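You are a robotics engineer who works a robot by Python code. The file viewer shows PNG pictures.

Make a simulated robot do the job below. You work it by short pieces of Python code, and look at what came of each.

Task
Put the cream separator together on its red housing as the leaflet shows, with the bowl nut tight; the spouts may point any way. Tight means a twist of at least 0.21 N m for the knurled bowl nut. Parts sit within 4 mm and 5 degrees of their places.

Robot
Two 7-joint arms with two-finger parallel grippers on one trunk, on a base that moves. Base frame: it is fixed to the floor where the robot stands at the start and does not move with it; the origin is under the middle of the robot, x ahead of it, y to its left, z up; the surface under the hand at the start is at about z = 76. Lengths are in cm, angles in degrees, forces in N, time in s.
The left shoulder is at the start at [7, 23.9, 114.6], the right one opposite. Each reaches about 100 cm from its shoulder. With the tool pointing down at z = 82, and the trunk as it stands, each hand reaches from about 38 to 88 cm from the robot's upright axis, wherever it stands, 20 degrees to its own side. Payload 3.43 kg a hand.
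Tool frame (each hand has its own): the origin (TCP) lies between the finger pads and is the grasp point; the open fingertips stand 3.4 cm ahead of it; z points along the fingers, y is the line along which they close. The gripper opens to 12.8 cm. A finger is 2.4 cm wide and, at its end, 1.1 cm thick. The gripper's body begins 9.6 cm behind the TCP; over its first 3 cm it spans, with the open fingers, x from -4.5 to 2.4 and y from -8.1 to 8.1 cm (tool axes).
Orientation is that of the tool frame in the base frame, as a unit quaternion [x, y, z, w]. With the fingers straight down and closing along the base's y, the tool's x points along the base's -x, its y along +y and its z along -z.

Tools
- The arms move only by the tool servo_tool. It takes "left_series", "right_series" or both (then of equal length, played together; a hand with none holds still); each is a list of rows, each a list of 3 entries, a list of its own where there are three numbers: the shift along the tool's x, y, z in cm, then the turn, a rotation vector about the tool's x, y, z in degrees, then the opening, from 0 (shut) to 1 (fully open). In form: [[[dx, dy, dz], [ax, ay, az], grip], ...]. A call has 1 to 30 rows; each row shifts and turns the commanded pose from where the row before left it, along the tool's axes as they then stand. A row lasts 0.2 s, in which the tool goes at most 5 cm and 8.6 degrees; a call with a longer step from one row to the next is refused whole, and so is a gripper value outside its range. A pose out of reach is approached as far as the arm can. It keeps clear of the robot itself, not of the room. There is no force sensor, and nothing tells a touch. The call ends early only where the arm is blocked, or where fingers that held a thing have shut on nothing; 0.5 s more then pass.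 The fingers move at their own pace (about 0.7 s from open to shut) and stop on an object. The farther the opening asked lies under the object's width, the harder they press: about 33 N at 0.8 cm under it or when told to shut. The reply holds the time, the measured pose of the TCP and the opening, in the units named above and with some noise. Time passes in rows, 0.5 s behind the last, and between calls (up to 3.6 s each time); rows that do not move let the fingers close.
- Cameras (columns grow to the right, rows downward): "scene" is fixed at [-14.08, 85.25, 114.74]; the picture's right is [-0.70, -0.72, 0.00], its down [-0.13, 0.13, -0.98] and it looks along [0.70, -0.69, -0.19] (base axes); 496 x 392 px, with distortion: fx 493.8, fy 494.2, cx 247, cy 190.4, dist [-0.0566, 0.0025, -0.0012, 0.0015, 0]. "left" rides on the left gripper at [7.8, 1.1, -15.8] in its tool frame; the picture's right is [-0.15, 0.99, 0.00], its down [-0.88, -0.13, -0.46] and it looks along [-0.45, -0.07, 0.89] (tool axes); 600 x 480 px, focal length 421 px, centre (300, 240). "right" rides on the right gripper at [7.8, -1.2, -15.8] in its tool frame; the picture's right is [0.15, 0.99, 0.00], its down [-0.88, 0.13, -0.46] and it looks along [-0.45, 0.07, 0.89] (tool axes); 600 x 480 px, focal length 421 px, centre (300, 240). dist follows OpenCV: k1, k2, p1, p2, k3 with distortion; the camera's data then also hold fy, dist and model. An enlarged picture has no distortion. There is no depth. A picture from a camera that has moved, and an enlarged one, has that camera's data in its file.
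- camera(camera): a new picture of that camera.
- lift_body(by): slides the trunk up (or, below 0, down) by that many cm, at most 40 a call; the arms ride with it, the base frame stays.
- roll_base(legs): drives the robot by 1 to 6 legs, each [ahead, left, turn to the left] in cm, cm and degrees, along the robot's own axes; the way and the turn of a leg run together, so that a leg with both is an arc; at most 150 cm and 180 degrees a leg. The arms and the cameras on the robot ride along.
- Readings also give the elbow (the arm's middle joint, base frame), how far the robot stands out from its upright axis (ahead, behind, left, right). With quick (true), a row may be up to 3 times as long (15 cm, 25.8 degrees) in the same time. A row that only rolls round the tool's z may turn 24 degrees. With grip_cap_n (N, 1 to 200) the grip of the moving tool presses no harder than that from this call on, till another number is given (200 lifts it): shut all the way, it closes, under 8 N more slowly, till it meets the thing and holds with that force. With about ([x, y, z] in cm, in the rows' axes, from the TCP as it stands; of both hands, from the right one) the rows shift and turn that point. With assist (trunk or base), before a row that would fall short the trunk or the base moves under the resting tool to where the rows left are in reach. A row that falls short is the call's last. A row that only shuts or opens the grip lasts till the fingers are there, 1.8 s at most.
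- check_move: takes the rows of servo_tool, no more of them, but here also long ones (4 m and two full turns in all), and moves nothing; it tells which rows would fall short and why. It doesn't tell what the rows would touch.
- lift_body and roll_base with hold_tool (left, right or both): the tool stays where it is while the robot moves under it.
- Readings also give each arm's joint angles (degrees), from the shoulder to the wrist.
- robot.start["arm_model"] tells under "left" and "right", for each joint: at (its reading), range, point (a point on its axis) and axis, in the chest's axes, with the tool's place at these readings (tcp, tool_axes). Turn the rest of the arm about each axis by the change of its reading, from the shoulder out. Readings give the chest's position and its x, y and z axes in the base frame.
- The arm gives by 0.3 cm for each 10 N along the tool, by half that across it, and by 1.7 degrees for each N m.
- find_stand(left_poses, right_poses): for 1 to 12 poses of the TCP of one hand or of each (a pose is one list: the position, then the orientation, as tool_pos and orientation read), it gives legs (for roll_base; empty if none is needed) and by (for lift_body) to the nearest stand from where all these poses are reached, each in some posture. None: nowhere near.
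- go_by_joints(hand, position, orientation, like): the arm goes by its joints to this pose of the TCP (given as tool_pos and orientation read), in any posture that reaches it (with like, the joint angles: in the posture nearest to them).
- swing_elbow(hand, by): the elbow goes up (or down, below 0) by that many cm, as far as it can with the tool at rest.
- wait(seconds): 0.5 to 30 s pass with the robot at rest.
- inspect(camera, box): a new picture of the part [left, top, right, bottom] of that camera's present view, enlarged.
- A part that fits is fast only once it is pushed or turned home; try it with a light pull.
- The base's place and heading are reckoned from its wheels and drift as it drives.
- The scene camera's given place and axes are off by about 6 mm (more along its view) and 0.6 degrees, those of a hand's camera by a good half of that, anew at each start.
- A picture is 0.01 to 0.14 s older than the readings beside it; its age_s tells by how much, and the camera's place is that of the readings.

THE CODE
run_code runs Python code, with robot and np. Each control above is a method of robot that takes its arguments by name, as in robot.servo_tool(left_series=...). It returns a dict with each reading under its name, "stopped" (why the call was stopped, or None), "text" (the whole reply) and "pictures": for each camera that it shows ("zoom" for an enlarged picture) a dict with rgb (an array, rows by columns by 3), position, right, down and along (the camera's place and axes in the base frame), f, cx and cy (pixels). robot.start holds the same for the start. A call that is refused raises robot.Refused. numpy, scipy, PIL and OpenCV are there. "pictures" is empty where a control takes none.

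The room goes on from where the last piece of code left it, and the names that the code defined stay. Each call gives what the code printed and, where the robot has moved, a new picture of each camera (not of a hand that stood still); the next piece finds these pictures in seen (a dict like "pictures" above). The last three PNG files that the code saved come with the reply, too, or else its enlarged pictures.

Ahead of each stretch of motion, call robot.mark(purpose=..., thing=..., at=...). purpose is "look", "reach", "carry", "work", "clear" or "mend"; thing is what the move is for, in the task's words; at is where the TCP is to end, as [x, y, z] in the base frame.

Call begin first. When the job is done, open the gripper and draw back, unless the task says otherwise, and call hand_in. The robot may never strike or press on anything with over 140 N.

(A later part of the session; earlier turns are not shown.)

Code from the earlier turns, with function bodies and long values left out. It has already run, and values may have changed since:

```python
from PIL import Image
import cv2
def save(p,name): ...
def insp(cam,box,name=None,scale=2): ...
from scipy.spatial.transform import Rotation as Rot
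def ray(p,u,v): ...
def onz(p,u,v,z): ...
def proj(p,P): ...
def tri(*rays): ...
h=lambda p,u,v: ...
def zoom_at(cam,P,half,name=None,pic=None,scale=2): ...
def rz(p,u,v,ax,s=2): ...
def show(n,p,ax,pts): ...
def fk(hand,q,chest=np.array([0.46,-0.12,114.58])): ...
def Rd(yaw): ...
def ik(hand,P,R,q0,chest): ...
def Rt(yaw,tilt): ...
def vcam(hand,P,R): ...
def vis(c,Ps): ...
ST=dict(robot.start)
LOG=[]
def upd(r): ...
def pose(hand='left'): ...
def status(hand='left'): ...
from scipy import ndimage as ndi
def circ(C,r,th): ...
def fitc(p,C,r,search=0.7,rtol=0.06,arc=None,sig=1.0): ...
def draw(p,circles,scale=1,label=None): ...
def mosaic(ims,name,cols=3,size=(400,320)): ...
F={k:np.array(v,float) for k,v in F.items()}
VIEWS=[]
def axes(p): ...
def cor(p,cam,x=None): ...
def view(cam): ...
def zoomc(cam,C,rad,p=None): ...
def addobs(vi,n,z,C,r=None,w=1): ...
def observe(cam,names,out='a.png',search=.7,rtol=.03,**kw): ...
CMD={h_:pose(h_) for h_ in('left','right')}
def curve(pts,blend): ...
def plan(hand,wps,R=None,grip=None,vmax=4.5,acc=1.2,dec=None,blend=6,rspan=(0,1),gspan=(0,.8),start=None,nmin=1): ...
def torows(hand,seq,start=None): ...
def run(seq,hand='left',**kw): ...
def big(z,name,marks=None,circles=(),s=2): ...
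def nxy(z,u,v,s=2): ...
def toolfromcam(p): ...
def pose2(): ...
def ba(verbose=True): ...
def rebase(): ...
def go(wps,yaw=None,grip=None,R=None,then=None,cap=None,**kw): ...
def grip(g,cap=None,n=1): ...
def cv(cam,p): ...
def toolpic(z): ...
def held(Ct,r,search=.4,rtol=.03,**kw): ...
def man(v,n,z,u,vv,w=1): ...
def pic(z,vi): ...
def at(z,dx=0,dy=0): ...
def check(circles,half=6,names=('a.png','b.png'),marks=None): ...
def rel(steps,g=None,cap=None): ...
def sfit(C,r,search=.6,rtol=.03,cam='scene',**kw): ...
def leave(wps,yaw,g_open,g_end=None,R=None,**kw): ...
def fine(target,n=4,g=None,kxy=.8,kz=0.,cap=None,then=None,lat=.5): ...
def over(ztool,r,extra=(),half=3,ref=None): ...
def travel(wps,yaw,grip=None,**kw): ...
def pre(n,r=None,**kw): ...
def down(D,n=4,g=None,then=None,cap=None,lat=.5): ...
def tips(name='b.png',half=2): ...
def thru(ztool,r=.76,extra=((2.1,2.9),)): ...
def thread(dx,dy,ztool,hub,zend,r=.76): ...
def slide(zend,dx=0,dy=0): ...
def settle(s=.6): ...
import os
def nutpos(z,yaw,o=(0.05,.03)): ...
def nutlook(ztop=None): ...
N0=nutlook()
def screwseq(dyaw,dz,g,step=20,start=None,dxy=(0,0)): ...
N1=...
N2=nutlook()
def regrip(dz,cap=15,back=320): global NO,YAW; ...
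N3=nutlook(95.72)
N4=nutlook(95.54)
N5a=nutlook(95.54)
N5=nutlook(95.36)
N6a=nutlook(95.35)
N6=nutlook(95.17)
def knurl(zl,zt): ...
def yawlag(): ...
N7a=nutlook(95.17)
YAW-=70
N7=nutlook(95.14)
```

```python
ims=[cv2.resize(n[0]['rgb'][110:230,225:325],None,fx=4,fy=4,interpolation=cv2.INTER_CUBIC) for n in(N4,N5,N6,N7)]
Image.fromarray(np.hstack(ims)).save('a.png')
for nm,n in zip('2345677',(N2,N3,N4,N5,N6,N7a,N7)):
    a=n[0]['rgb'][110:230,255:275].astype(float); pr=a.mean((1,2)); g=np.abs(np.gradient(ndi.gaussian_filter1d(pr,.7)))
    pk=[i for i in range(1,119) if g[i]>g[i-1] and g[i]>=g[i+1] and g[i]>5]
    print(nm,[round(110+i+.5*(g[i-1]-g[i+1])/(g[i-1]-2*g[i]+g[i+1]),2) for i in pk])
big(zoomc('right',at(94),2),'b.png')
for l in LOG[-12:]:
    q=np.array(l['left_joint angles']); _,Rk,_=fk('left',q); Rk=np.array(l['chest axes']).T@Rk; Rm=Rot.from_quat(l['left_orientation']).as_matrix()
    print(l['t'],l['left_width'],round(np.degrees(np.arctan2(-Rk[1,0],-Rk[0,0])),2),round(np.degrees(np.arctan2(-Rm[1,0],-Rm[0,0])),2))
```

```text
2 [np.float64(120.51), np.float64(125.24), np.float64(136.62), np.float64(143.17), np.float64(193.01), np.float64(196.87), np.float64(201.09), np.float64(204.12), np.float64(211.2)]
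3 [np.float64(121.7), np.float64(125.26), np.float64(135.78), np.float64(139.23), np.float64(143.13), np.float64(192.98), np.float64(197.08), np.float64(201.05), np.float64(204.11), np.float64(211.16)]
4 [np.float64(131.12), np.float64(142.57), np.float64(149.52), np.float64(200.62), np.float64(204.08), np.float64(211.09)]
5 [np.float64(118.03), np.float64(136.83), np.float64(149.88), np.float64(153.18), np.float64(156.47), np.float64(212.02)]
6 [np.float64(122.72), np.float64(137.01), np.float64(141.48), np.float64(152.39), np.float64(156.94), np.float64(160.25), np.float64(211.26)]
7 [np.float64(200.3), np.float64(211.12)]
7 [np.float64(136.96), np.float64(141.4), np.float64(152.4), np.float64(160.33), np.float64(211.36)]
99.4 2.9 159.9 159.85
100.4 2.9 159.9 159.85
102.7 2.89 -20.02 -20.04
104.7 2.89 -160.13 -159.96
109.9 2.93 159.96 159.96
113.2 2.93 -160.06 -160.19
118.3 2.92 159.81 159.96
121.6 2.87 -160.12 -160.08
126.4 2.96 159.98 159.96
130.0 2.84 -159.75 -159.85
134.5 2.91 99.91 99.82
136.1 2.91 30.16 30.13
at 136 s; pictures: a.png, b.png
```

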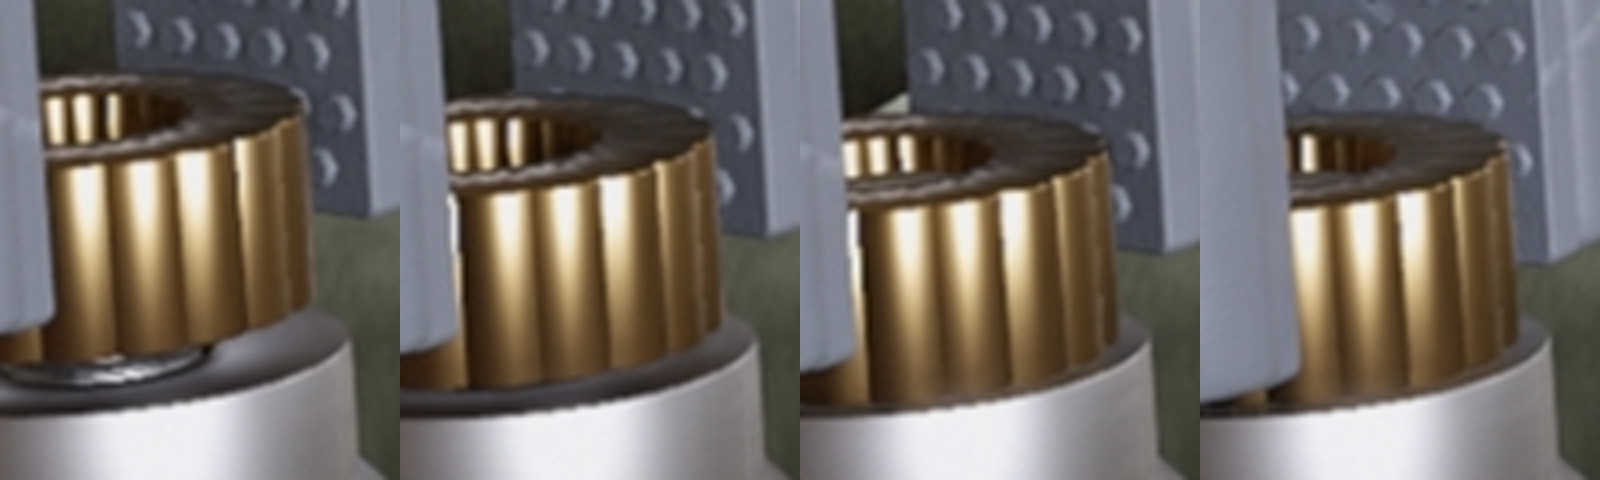

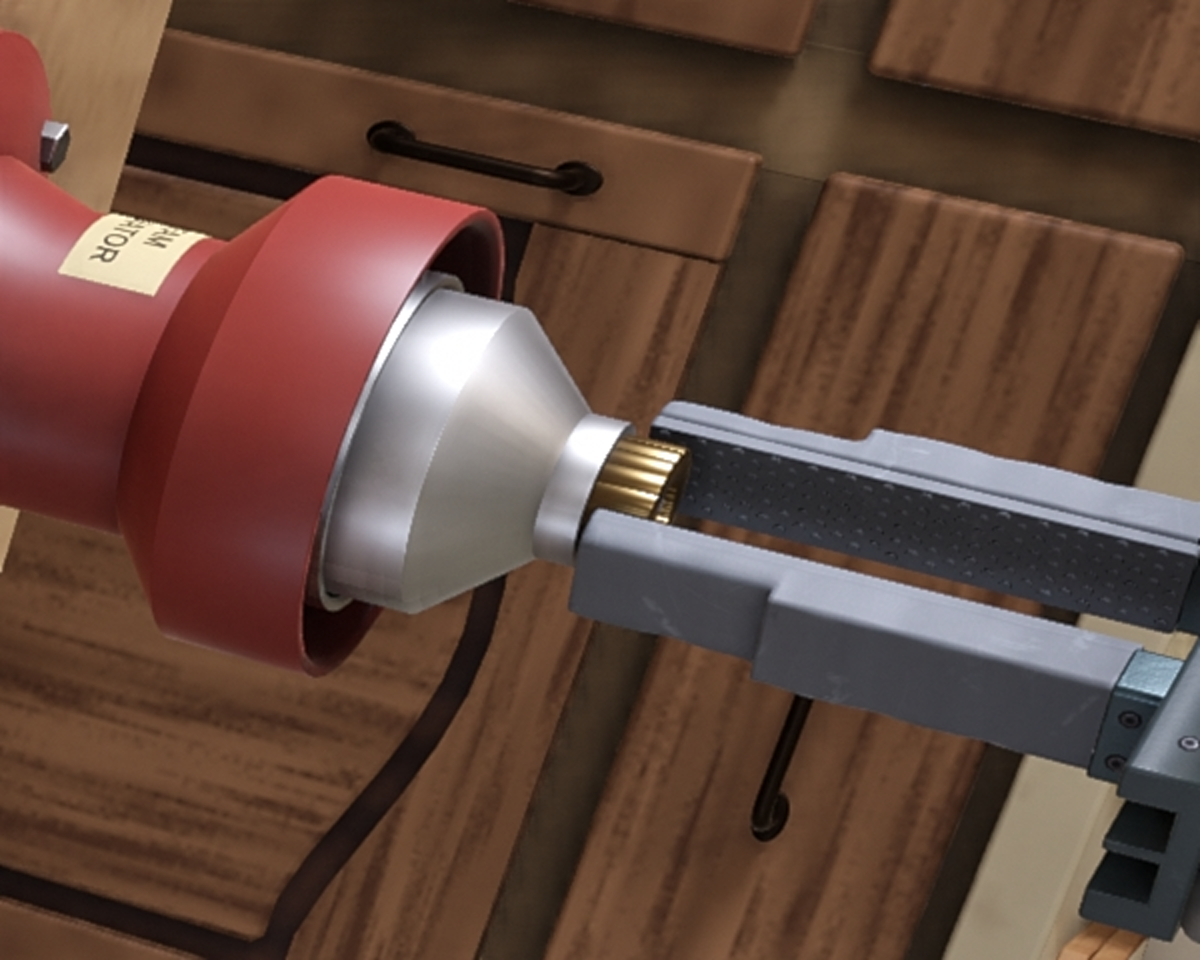

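```python
P,R=CMD['left']
run([(P,R,0)]+screwseq(-27,0,0,4.5),grip_cap_n=200); YAW-=27
N8=nutlook(95.21); print('knurl',knurl(N8[1],2.4),'lag',yawlag()); big(N8[1],'c.png',s=1)
def fkyaw(l=None):
    l=l or LOG[-1]; _,Rk,_=fk('left',np.array(l['left_joint angles'])); Rk=np.array(l['chest axes']).T@Rk; return round(np.degrees(np.arctan2(-Rk[1,0],-Rk[0,0])),2)
print(YAW,fkyaw())
A8=robot.camera(camera='left')['pictures']['left']
ims=[cv2.resize(n[0]['rgb'][110:230,205:325],None,fx=4,fy=4,interpolation=cv2.INTER_CUBIC) for n in(N7,N8)]
Image.fromarray(np.hstack(ims)).save('b.png')
```

```text
t 138.3 left [60.95 49.81 97.38] yaw 3.55 lean [0.11 0.  ] w 2.89 q [99.8, 65.8, -94.4, 66.5, 91.9, -95.6, 4.1] stop None
   err [-0.04 -0.05 -0.27] [ 0.   -0.11  0.55]
TCP [60.96  49.824 97.445] cmd [60.986 49.859 97.65 ] nut top if no slip 95.21
knurl (np.float64(-6.9), np.float64(0.007)) lag 0.53
3.0 3.62
at 138 s; pictures: scene, left, a.png, c.png, b.png
```

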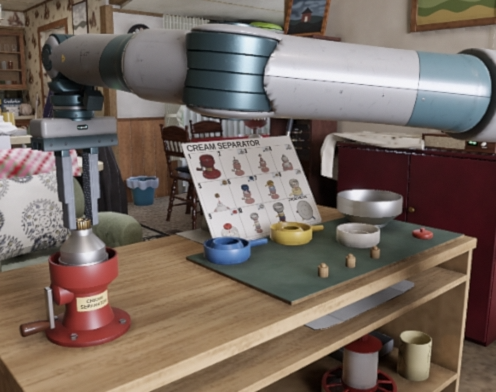

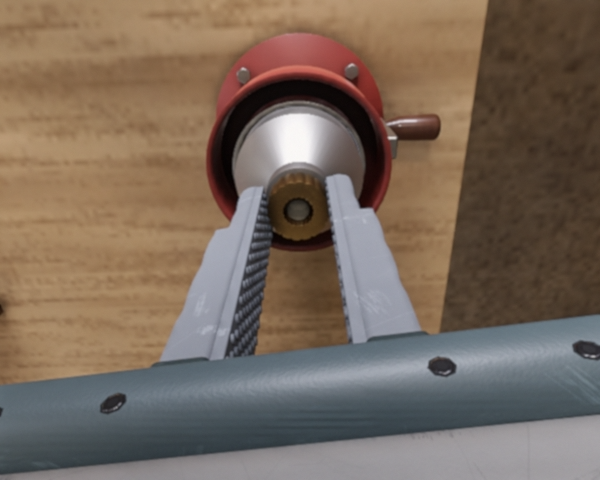

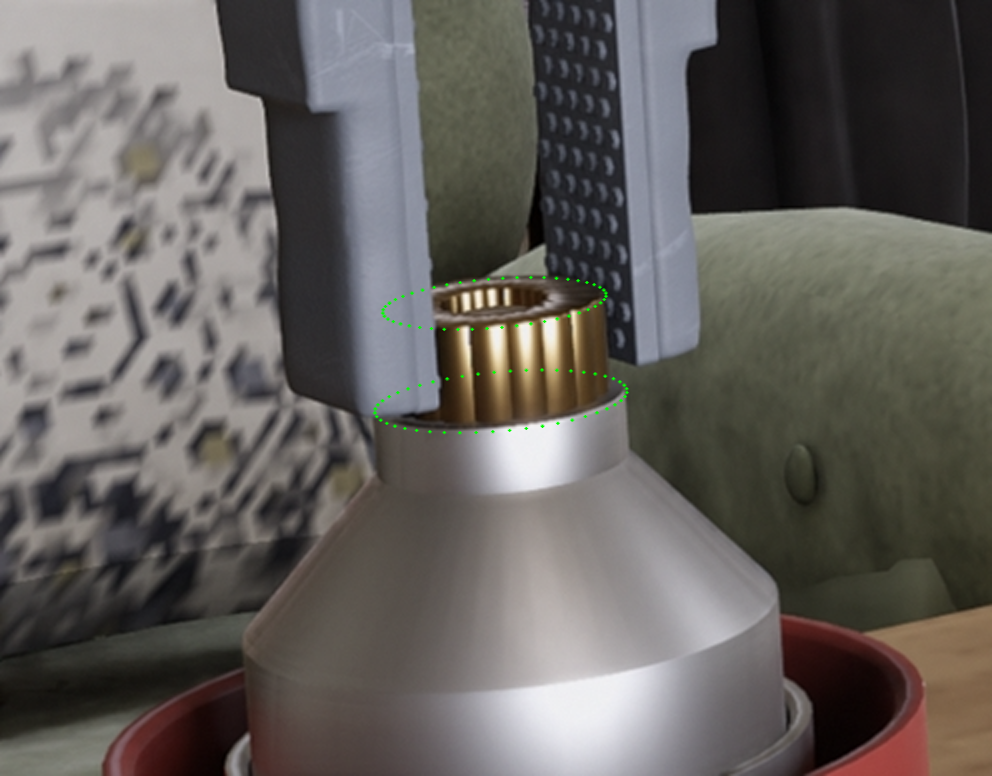

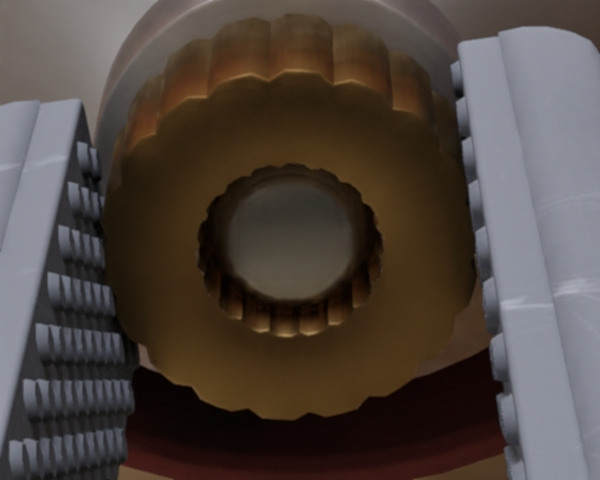

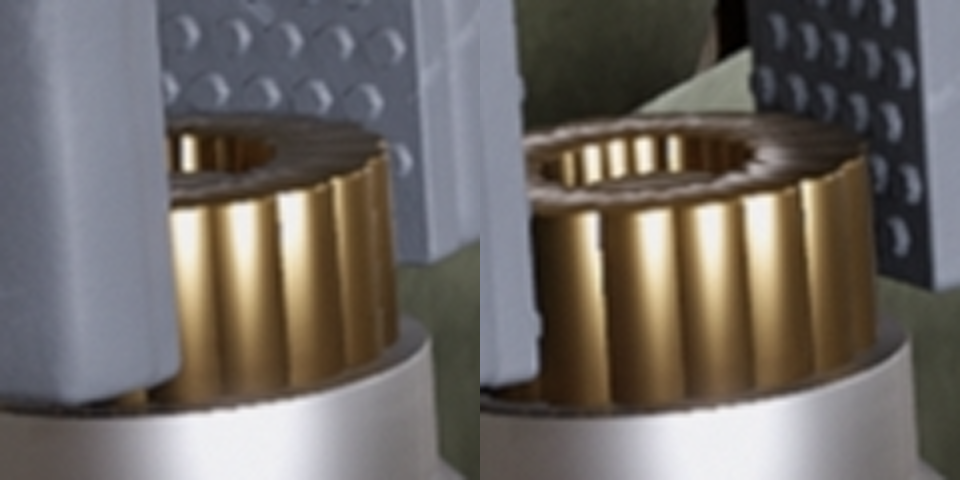

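```python
robot.mark(purpose='clear',thing='bowl nut',at=at(101).tolist())
grip(.45)
B8=robot.camera(camera='left')['pictures']['left']; print('lag now',yawlag(),fkyaw())
ga,gb=[cv2.cvtColor(p['rgb'],cv2.COLOR_RGB2GRAY) for p in(A8,B8)]
m=np.zeros(ga.shape,np.uint8); m[10:300,10:120]=1; m[10:150,10:190]=1; m[10:100,400:470]=1; m[10:30,190:400]=1; m[150:230,430:455]=1
p0=cv2.goodFeaturesToTrack(ga,300,.005,7,mask=m); p1,st,_=cv2.calcOpticalFlowPyrLK(ga,(gb*(ga[m>0].mean()/gb[m>0].mean())).clip(0,255).astype(np.uint8),p0,None,winSize=(25,25))
c=cor(A8,'left'); X0=np.array([onz(c,*u,76)[:2] for u in p0[st==1]]); X1=np.array([onz(c,*u,76)[:2] for u in p1[st==1]])
M,inl=cv2.estimateAffinePartial2D(X0,X1,ransacReprojThreshold=.06); ang=np.degrees(np.arctan2(M[1,0],M[0,0])); print(len(X0),inl.sum(),'spring-back deg',ang,'-> Nm',ang/1.7)
N9=nutlook(95.21)
for n in (N7,N8,N9):
    a=n[0]['rgb'][110:230,255:275].astype(float); pr=a.mean((1,2)); g=np.abs(np.gradient(ndi.gaussian_filter1d(pr,.7)))
    print([float(round(110+i+.5*(g[i-1]-g[i+1])/(g[i-1]-2*g[i]+g[i+1]),2)) for i in range(1,119) if g[i]>g[i-1] and g[i]>=g[i+1] and g[i]>5])
ba()
v2=pic(VIEWS[2]['p'],2); print('blue tip',onz(v2,237,118,79.3),'yellow tip',onz(v2,65,122,79.3))
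```

```text
t 139.5 left [60.88 49.84 97.65] yaw 2.98 lean [0. 0.] w 5.79 q [99.9, 65.7, -94.3, 66.4, 91.9, -95.8, 3.5] stop None
   err [-0.11 -0.02  0.  ] [-0.   -0.   -0.02]
lag now -0.02 3.01
298 244 spring-back deg 0.49267687071069444 -> Nm 0.2898099239474673
TCP [60.856 49.765 97.639] cmd [60.986 49.859 97.65 ] nut top if no slip 95.21
[136.96, 141.4, 152.4, 160.33, 211.36]
[122.9, 129.79, 136.92, 138.61, 141.65, 152.53, 156.72, 160.4, 211.29]
[121.91, 129.26, 136.99, 141.66, 152.65, 156.75, 160.46, 211.24]
cost 18.6 n 108 {'scene': array([ 0.595, -0.123, -0.371,  0.155, -0.122,  0.188]), 'left': array([ 0.221, -0.047, -0.119, -0.161, -0.233,  0.264]), 'right': array([ 0.153, -0.081,  0.422,  0.128,  0.247, -0.047])} [-0.012  0.042 -0.   ]
d1 [59.91  9.4  79.08  0.76] [0.04 0.04 0.06]
d2 [46.56  2.57 79.87  0.76] [0.04 0.04 0.06]
d3 [ 44.44 -33.25  79.05   0.76] [0.05 0.05 0.07]
hood [56.92 -5.09 82.47  1.7 ] [0.04 0.04 0.06]
nut [48.52 -7.47 78.25  1.5 ] [0.04 0.04 0.06]
float [ 45.61 -41.49  79.24   0.65] [0.05 0.06 0.07]
white [ 55.24 -24.04  80.76   5.65] [0.05 0.06 0.08]
yellow [ 69.44 -13.35  80.6    5.65] [0.08 0.1  0.19]
blue [70.32  9.13 80.56  5.65] [0.06 0.06 0.16]
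tank [ 63.6  -42.63  85.87   9.7 ] [0.07 0.06 0.09]
bowl [48.15 12.1  79.3   3.98] [0.05 0.04 0.11]
pegA [45.97 -6.91 78.97  1.13] [0.04 0.04 0.06]
pegB [ 45.37 -16.39  78.95   1.13] [0.04 0.05 0.06]
hous [60.86 49.84 89.06  5.6 ] [0.06 0.07 0.08]
bluein [70.32  9.12 81.01  2.91] [0.05 0.05 0.07]
yelin [ 69.44 -13.35  80.22   2.1 ] [0.08 0.1  0.19]
stem [48.16 12.09 85.49  0.48] [0.04 0.04 0.06]
spin [60.86 49.84 87.83  0.45] [0.07 0.07 0.08]
1 [ 0.   -0.   -0.01 -0.04 -0.01 -0.  ]
2 [ 0.02  0.    0.    0.01 -0.06  0.01]
3 [ 0.04  0.02 -0.01 -0.02 -0.07  0.07]
4 [ 0.02  0.02  0.01 -0.01 -0.01 -0.04]
5 [ 0.02 -0.04  0.03 -0.07 -0.05  0.  ]
6 [-0.01 -0.    0.01 -0.03  0.04  0.02]
7 [-0.02 -0.02  0.    0.06  0.02  0.07]
8 [ 0.01 -0.02  0.01 -0.03 -0.02 -0.01]
10 [ 0.   -0.03  0.01 -0.05 -0.   -0.02]
11 [-0.04  0.01 -0.02  0.02  0.06 -0.03]
12 [-0.04  0.08 -0.02  0.14  0.06 -0.02]
big []
blue tip [70.203 -4.284 79.3  ] yellow tip [ 67.59  -24.579  79.3  ]
at 140 s; pictures: scene, left, a.png, c.png
```

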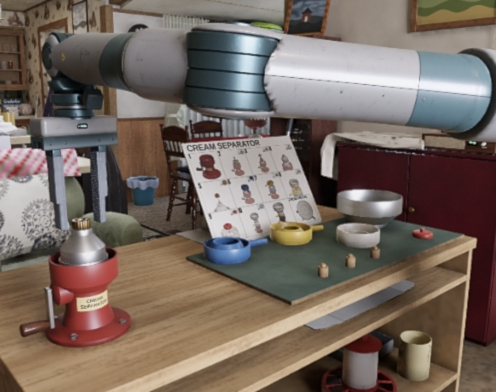

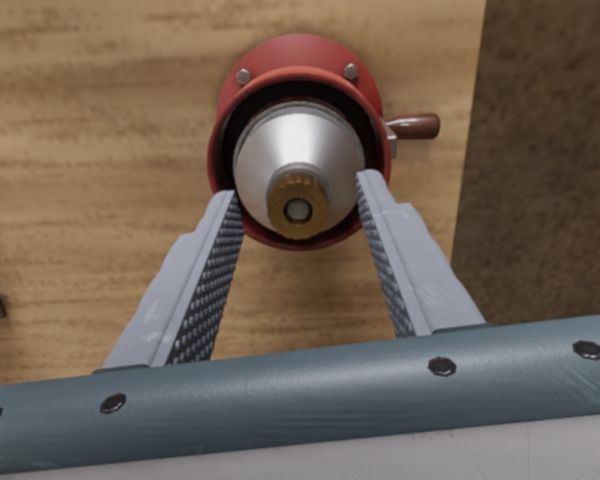

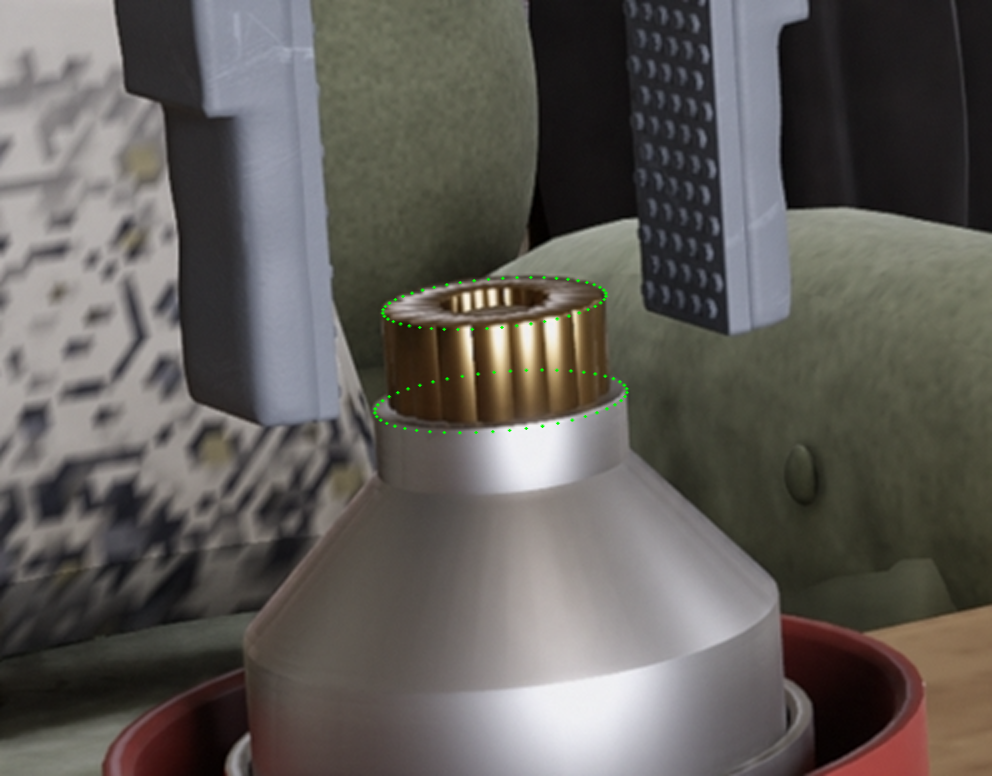

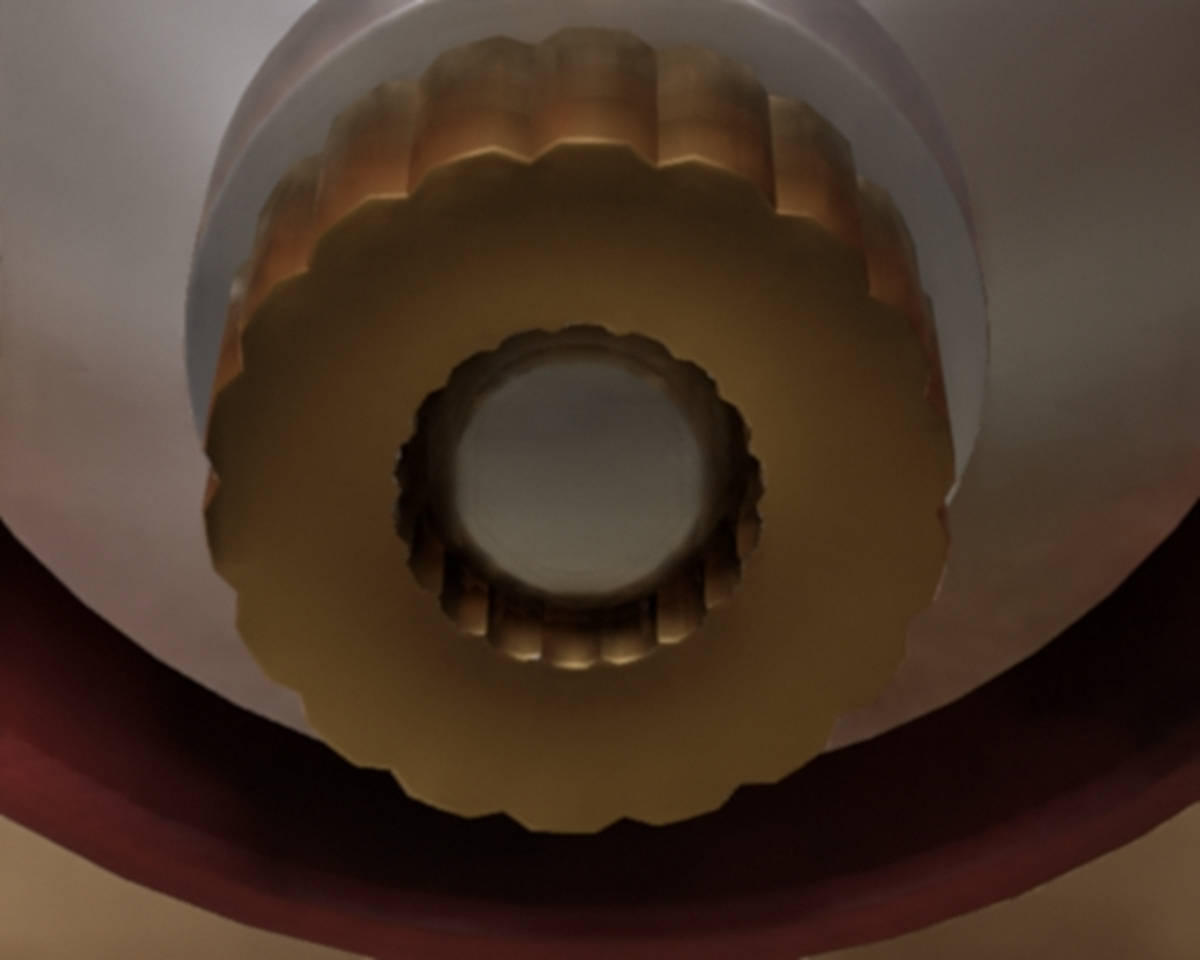

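```python
d=F['blue'][:3].copy(); robot.mark(purpose='reach',thing='blue spout',at=[d[0],d[1],81.4])
Pc=CMD['left'][0]
travel([[Pc[0],Pc[1],104],[d[0]+.05,d[1]+.05,96],[d[0]+.05,d[1]+.05,86]],36,1,blend=5,dec=.8,rspan=(.05,.85))
W=pre('bluein'); tips()
```

```text
t 143.9 left [70.15  9.05 86.07] yaw 35.86 lean [0.11 0.04] w 12.79 q [89.4, 34.4, -96.1, 80.1, 90.4, -83.3, 81.4] stop None
   err [-0.22 -0.13  0.07] [ 0.04 -0.11 -0.14]
held [-0.076 -0.026  5.026] r 2.902 rms 0.20 in 1.00
TCP [70.14   9.012 86.034] part [70.227  9.039 81.008] vs model [-0.09 -0.08 -0.  ] shift needed [0.09 0.03]
at 144 s; pictures: scene, left, c.png, b.png
```

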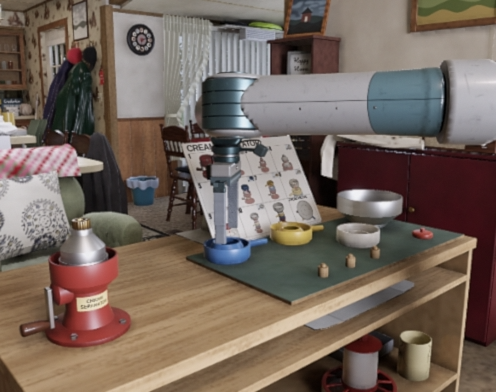

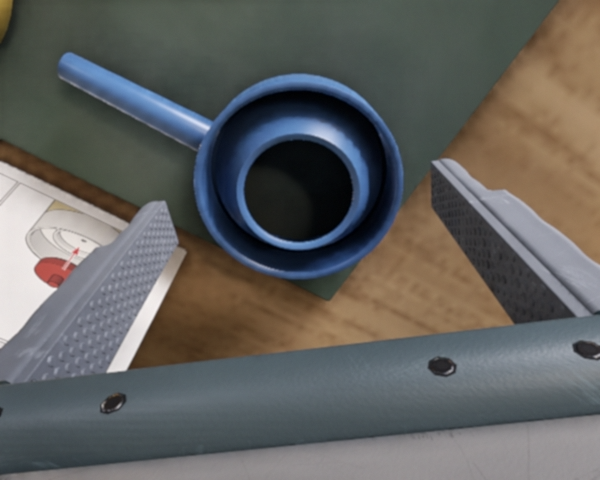

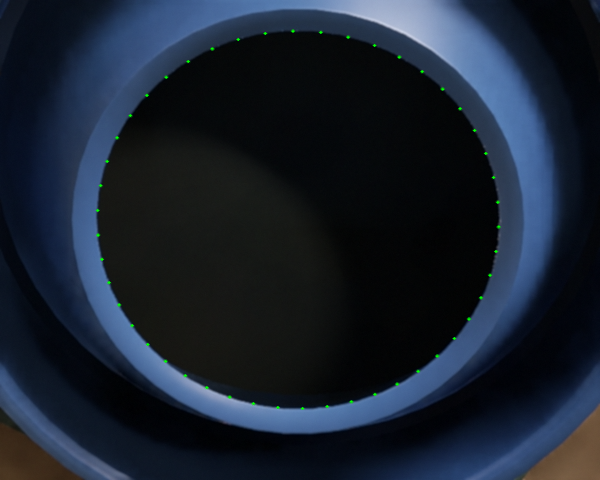

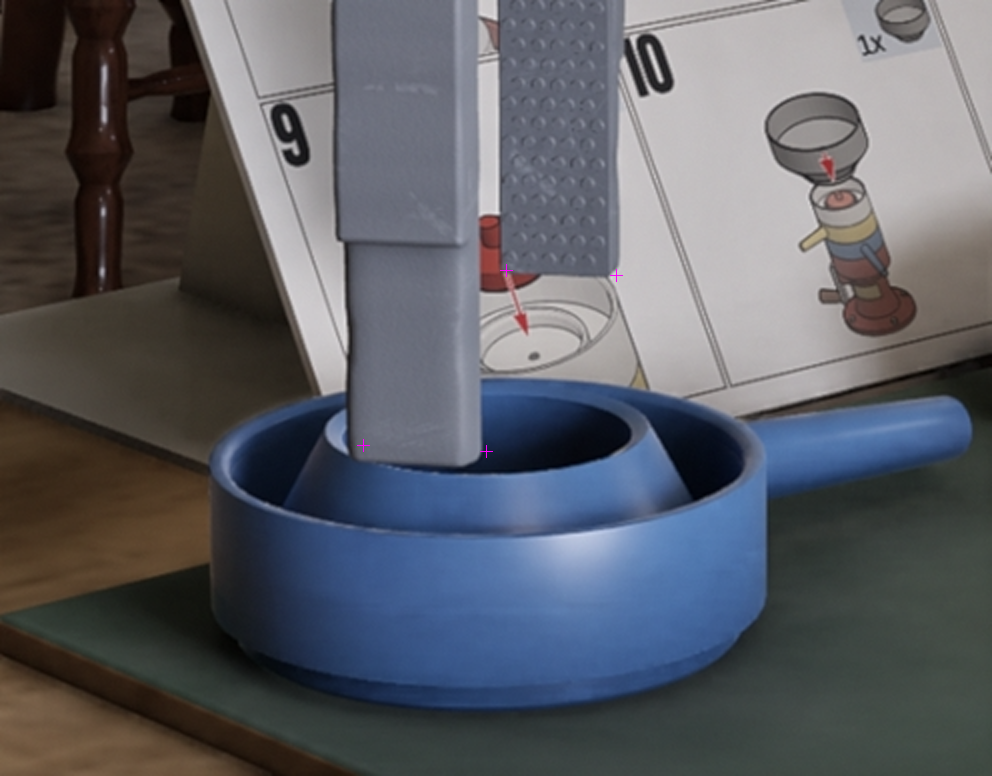

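```python
down([.08,.03,-4.55],n=5,then=0,cap=25); P,R=pose2(); zt=P[2]-81.0; a=held([0,0,zt],2.9); zb=P[2]-76.85; print(zt,zb)
if 10.9<ST['left_width']<11.5:
    robot.mark(purpose='carry',thing='blue spout',at=at(93.2).tolist())
    Pc=CMD['left'][0]; o=np.array([.07,.0,0])-Rd(36)@[a[0][0],a[0][1],0]
    travel([[Pc[0],Pc[1],95],at(104.5,2,-17),at(104.5,*o[:2]),at(89.06+.9+zb,*o[:2])],36,blend=5,dec=.6)
    W=over(zt,2.9,[(.55,5.65),(3.7,5.65)],6,ref=[(at(89.06),5.6)])
```

```text
t 146.2 left [70.41  9.25 81.39] yaw 35.86 lean [ 0.25 -0.04] w 10.98 q [86.5, 33.8, -98.1, 78.2, 89.0, -79.3, 80.4] stop None
   err [-0.04  0.04 -0.06] [-0.04 -0.25 -0.14]
held [0.329 0.009 0.427] r 2.885 rms 0.22 in 0.97
0.4271814530394238 4.5771814530394295
t 151.3 left [61.07 50.14 94.58] yaw 35.89 lean [ 0.04 -0.11] w 10.97 q [97.0, 65.8, -94.3, 66.0, 91.9, -92.8, 35.9] stop None
   err [-0.15  0.1   0.04] [-0.11 -0.04 -0.11]
held [0.326 0.014 0.427] r 2.890 rms 0.32 in 0.99
TCP [61.056 50.125 94.611] part [60.784 49.945 94.184] off [-0.1  0.1]
at 151 s; pictures: scene, left, a.png, b.png, c.png
```

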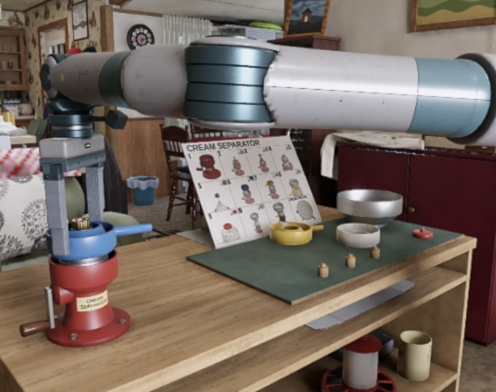

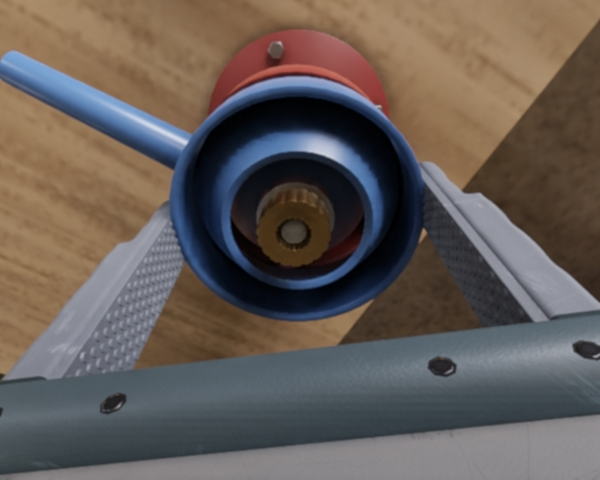

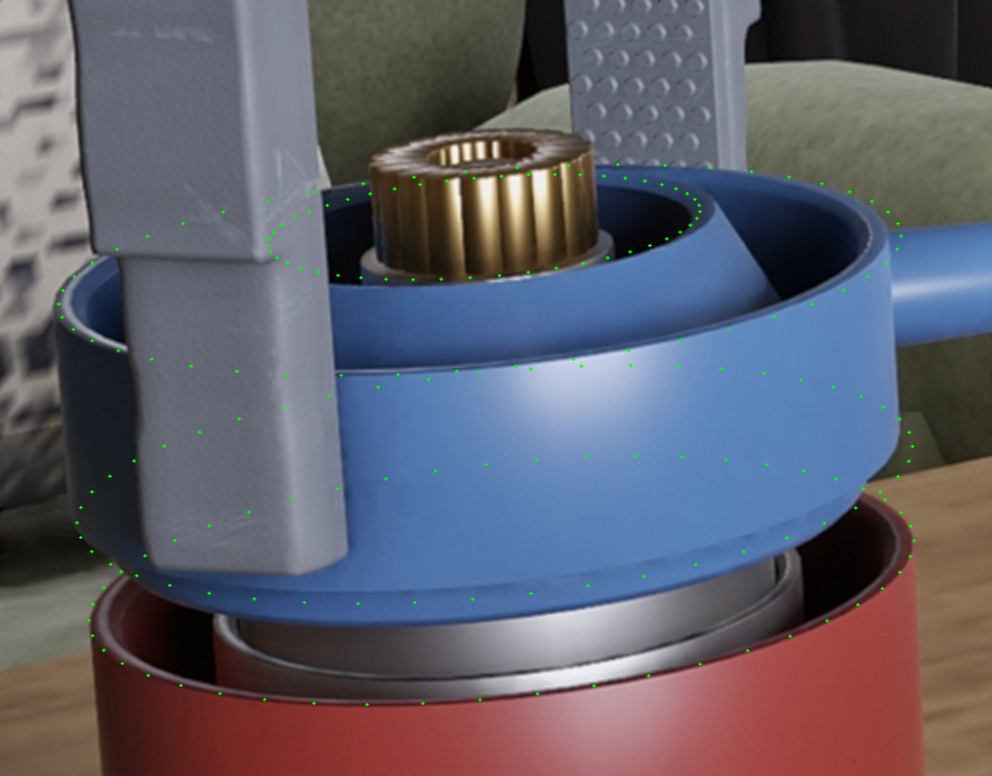

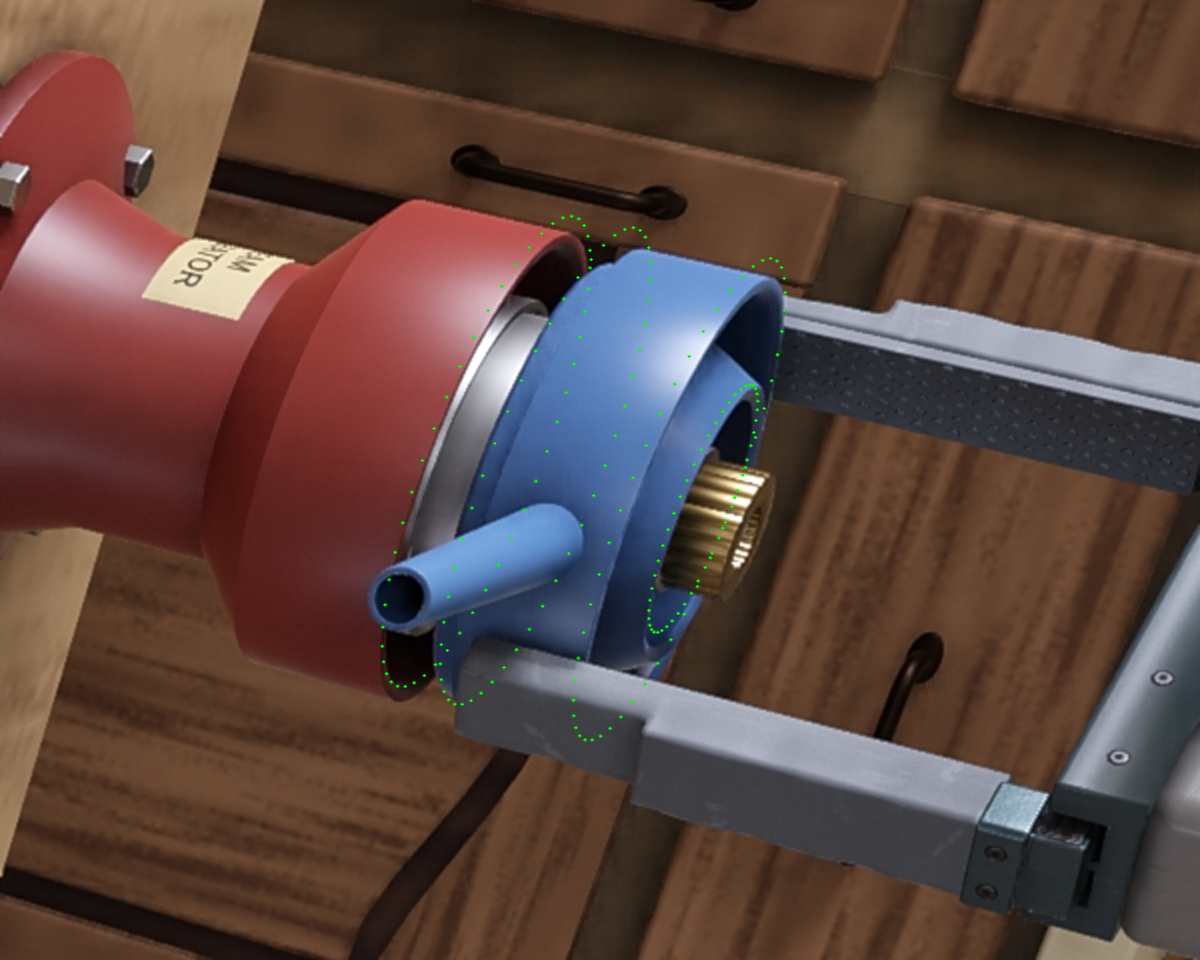

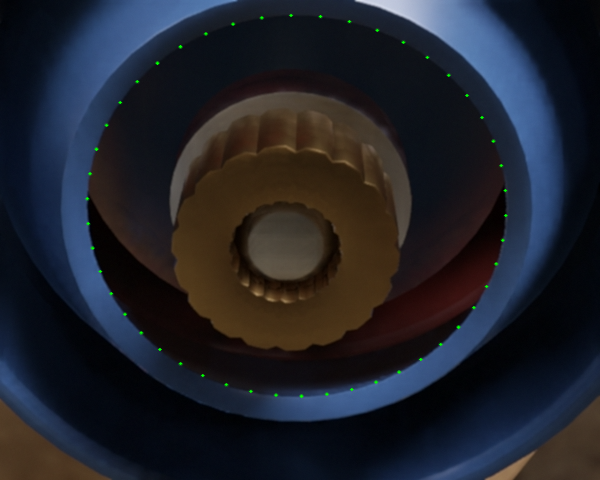

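```python
z0=pose2()[0][2]
rel([(.03,-.12,-.5),(0,0,-.45),(0,0,-.35),(0,0,-.25),(0,0,-.2)]); print('sank',z0-pose2()[0][2])
W=over(zt,2.9,[(.55,5.6)],6,ref=[(at(89.06),5.6)]); os.remove('c.png')
```

```text
t 152.7 left [61.22 49.87 92.88] yaw 36.00 lean [-0.04  0.11] w 10.97 q [97.1, 65.6, -97.4, 66.2, 93.0, -90.3, 36.1] stop None
   err [-0.03 -0.05  0.09] [0.11 0.04 0.  ]
sank 1.6915808553994651
held [0.328 0.014 0.427] r 2.890 rms 0.27 in 0.82
TCP [61.177 49.87  92.92 ] part [60.902 49.689 92.492] off [ 0.02 -0.16]
at 153 s; pictures: scene, left, a.png, b.png
```

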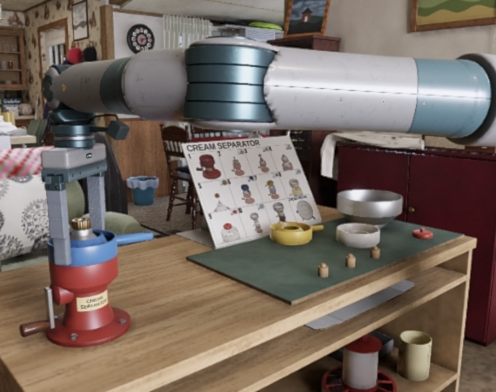

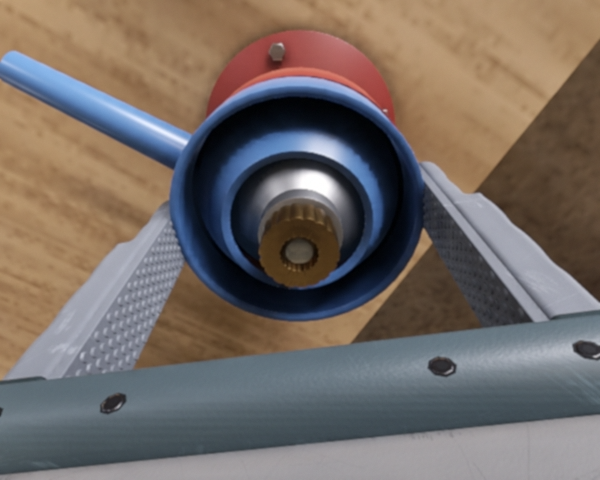

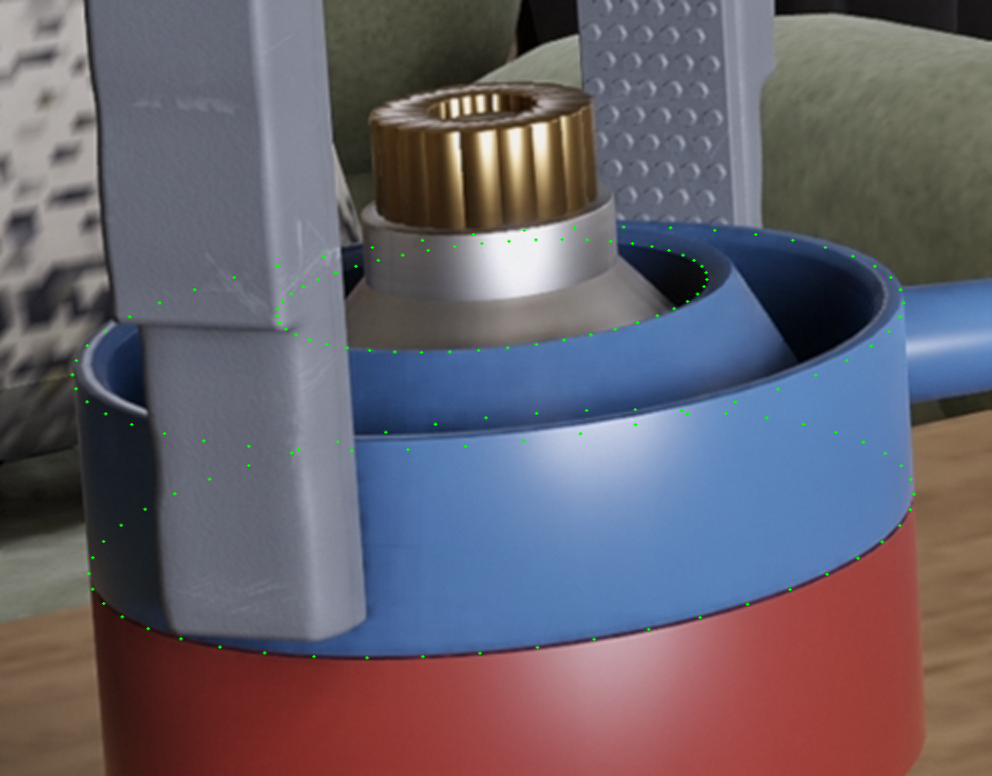

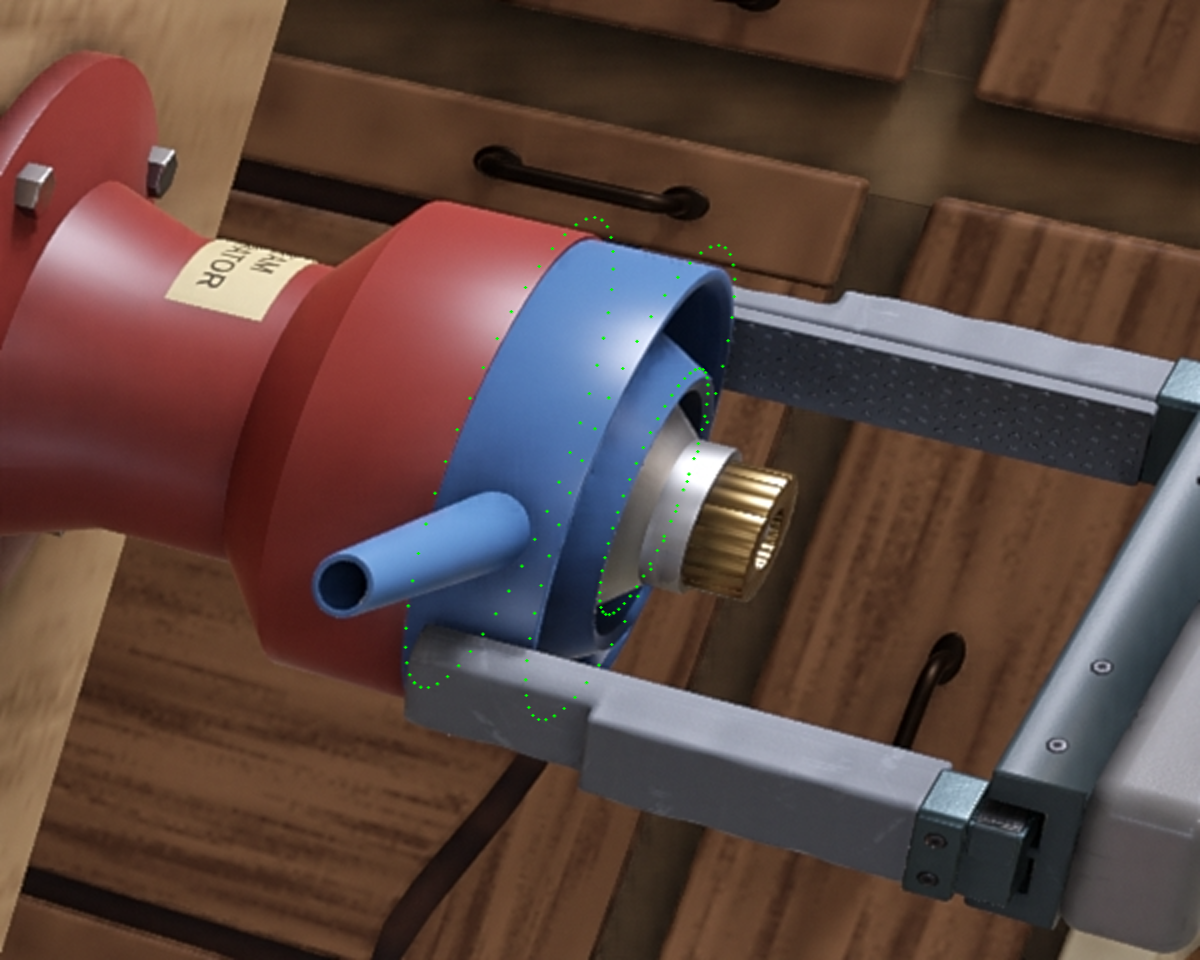

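```python
robot.mark(purpose='clear',thing='blue spout',at=at(101).tolist())
grip(1)
d=F['yellow'][:3].copy(); robot.mark(purpose='reach',thing='yellow spout',at=[d[0],d[1],81.7])
Pc=CMD['left'][0]
travel([[Pc[0],Pc[1],104.5],[d[0]+.05,d[1]+.05,96],[d[0]+.05,d[1]+.05,86]],28,1,blend=5,dec=.8,rspan=(.15,.85))
W=pre('yelin'); tips()
check([(at(91.9),5.55),(at(89.06),5.6)],6,names=('a.png',))
```

```text
t 153.4 left [61.14 49.95 92.8 ] yaw 35.75 lean [0. 0.] w 12.74 q [97.0, 65.6, -97.5, 66.3, 93.1, -90.1, 36.2] stop None
   err [-0.11  0.03  0.01] [ 0.    0.   -0.25]
t 158.4 left [ 69.42 -13.42  85.94] yaw 28.02 lean [ 0.25 -0.06] w 12.74 q [89.9, 11.1, -97.1, 71.8, 91.9, -82.8, 88.5] stop None
   err [-0.07 -0.12 -0.06] [-0.06 -0.25  0.02]
held [0.028 0.079 5.765] r 2.104 rms 0.22 in 1.00
TCP [ 69.361 -13.388  85.981] part [ 69.326 -13.339  80.216] vs model [-0.12  0.01 -0.  ] shift needed [-0.03  0.05]
at 158 s; pictures: scene, left, c.png, b.png, a.png
```

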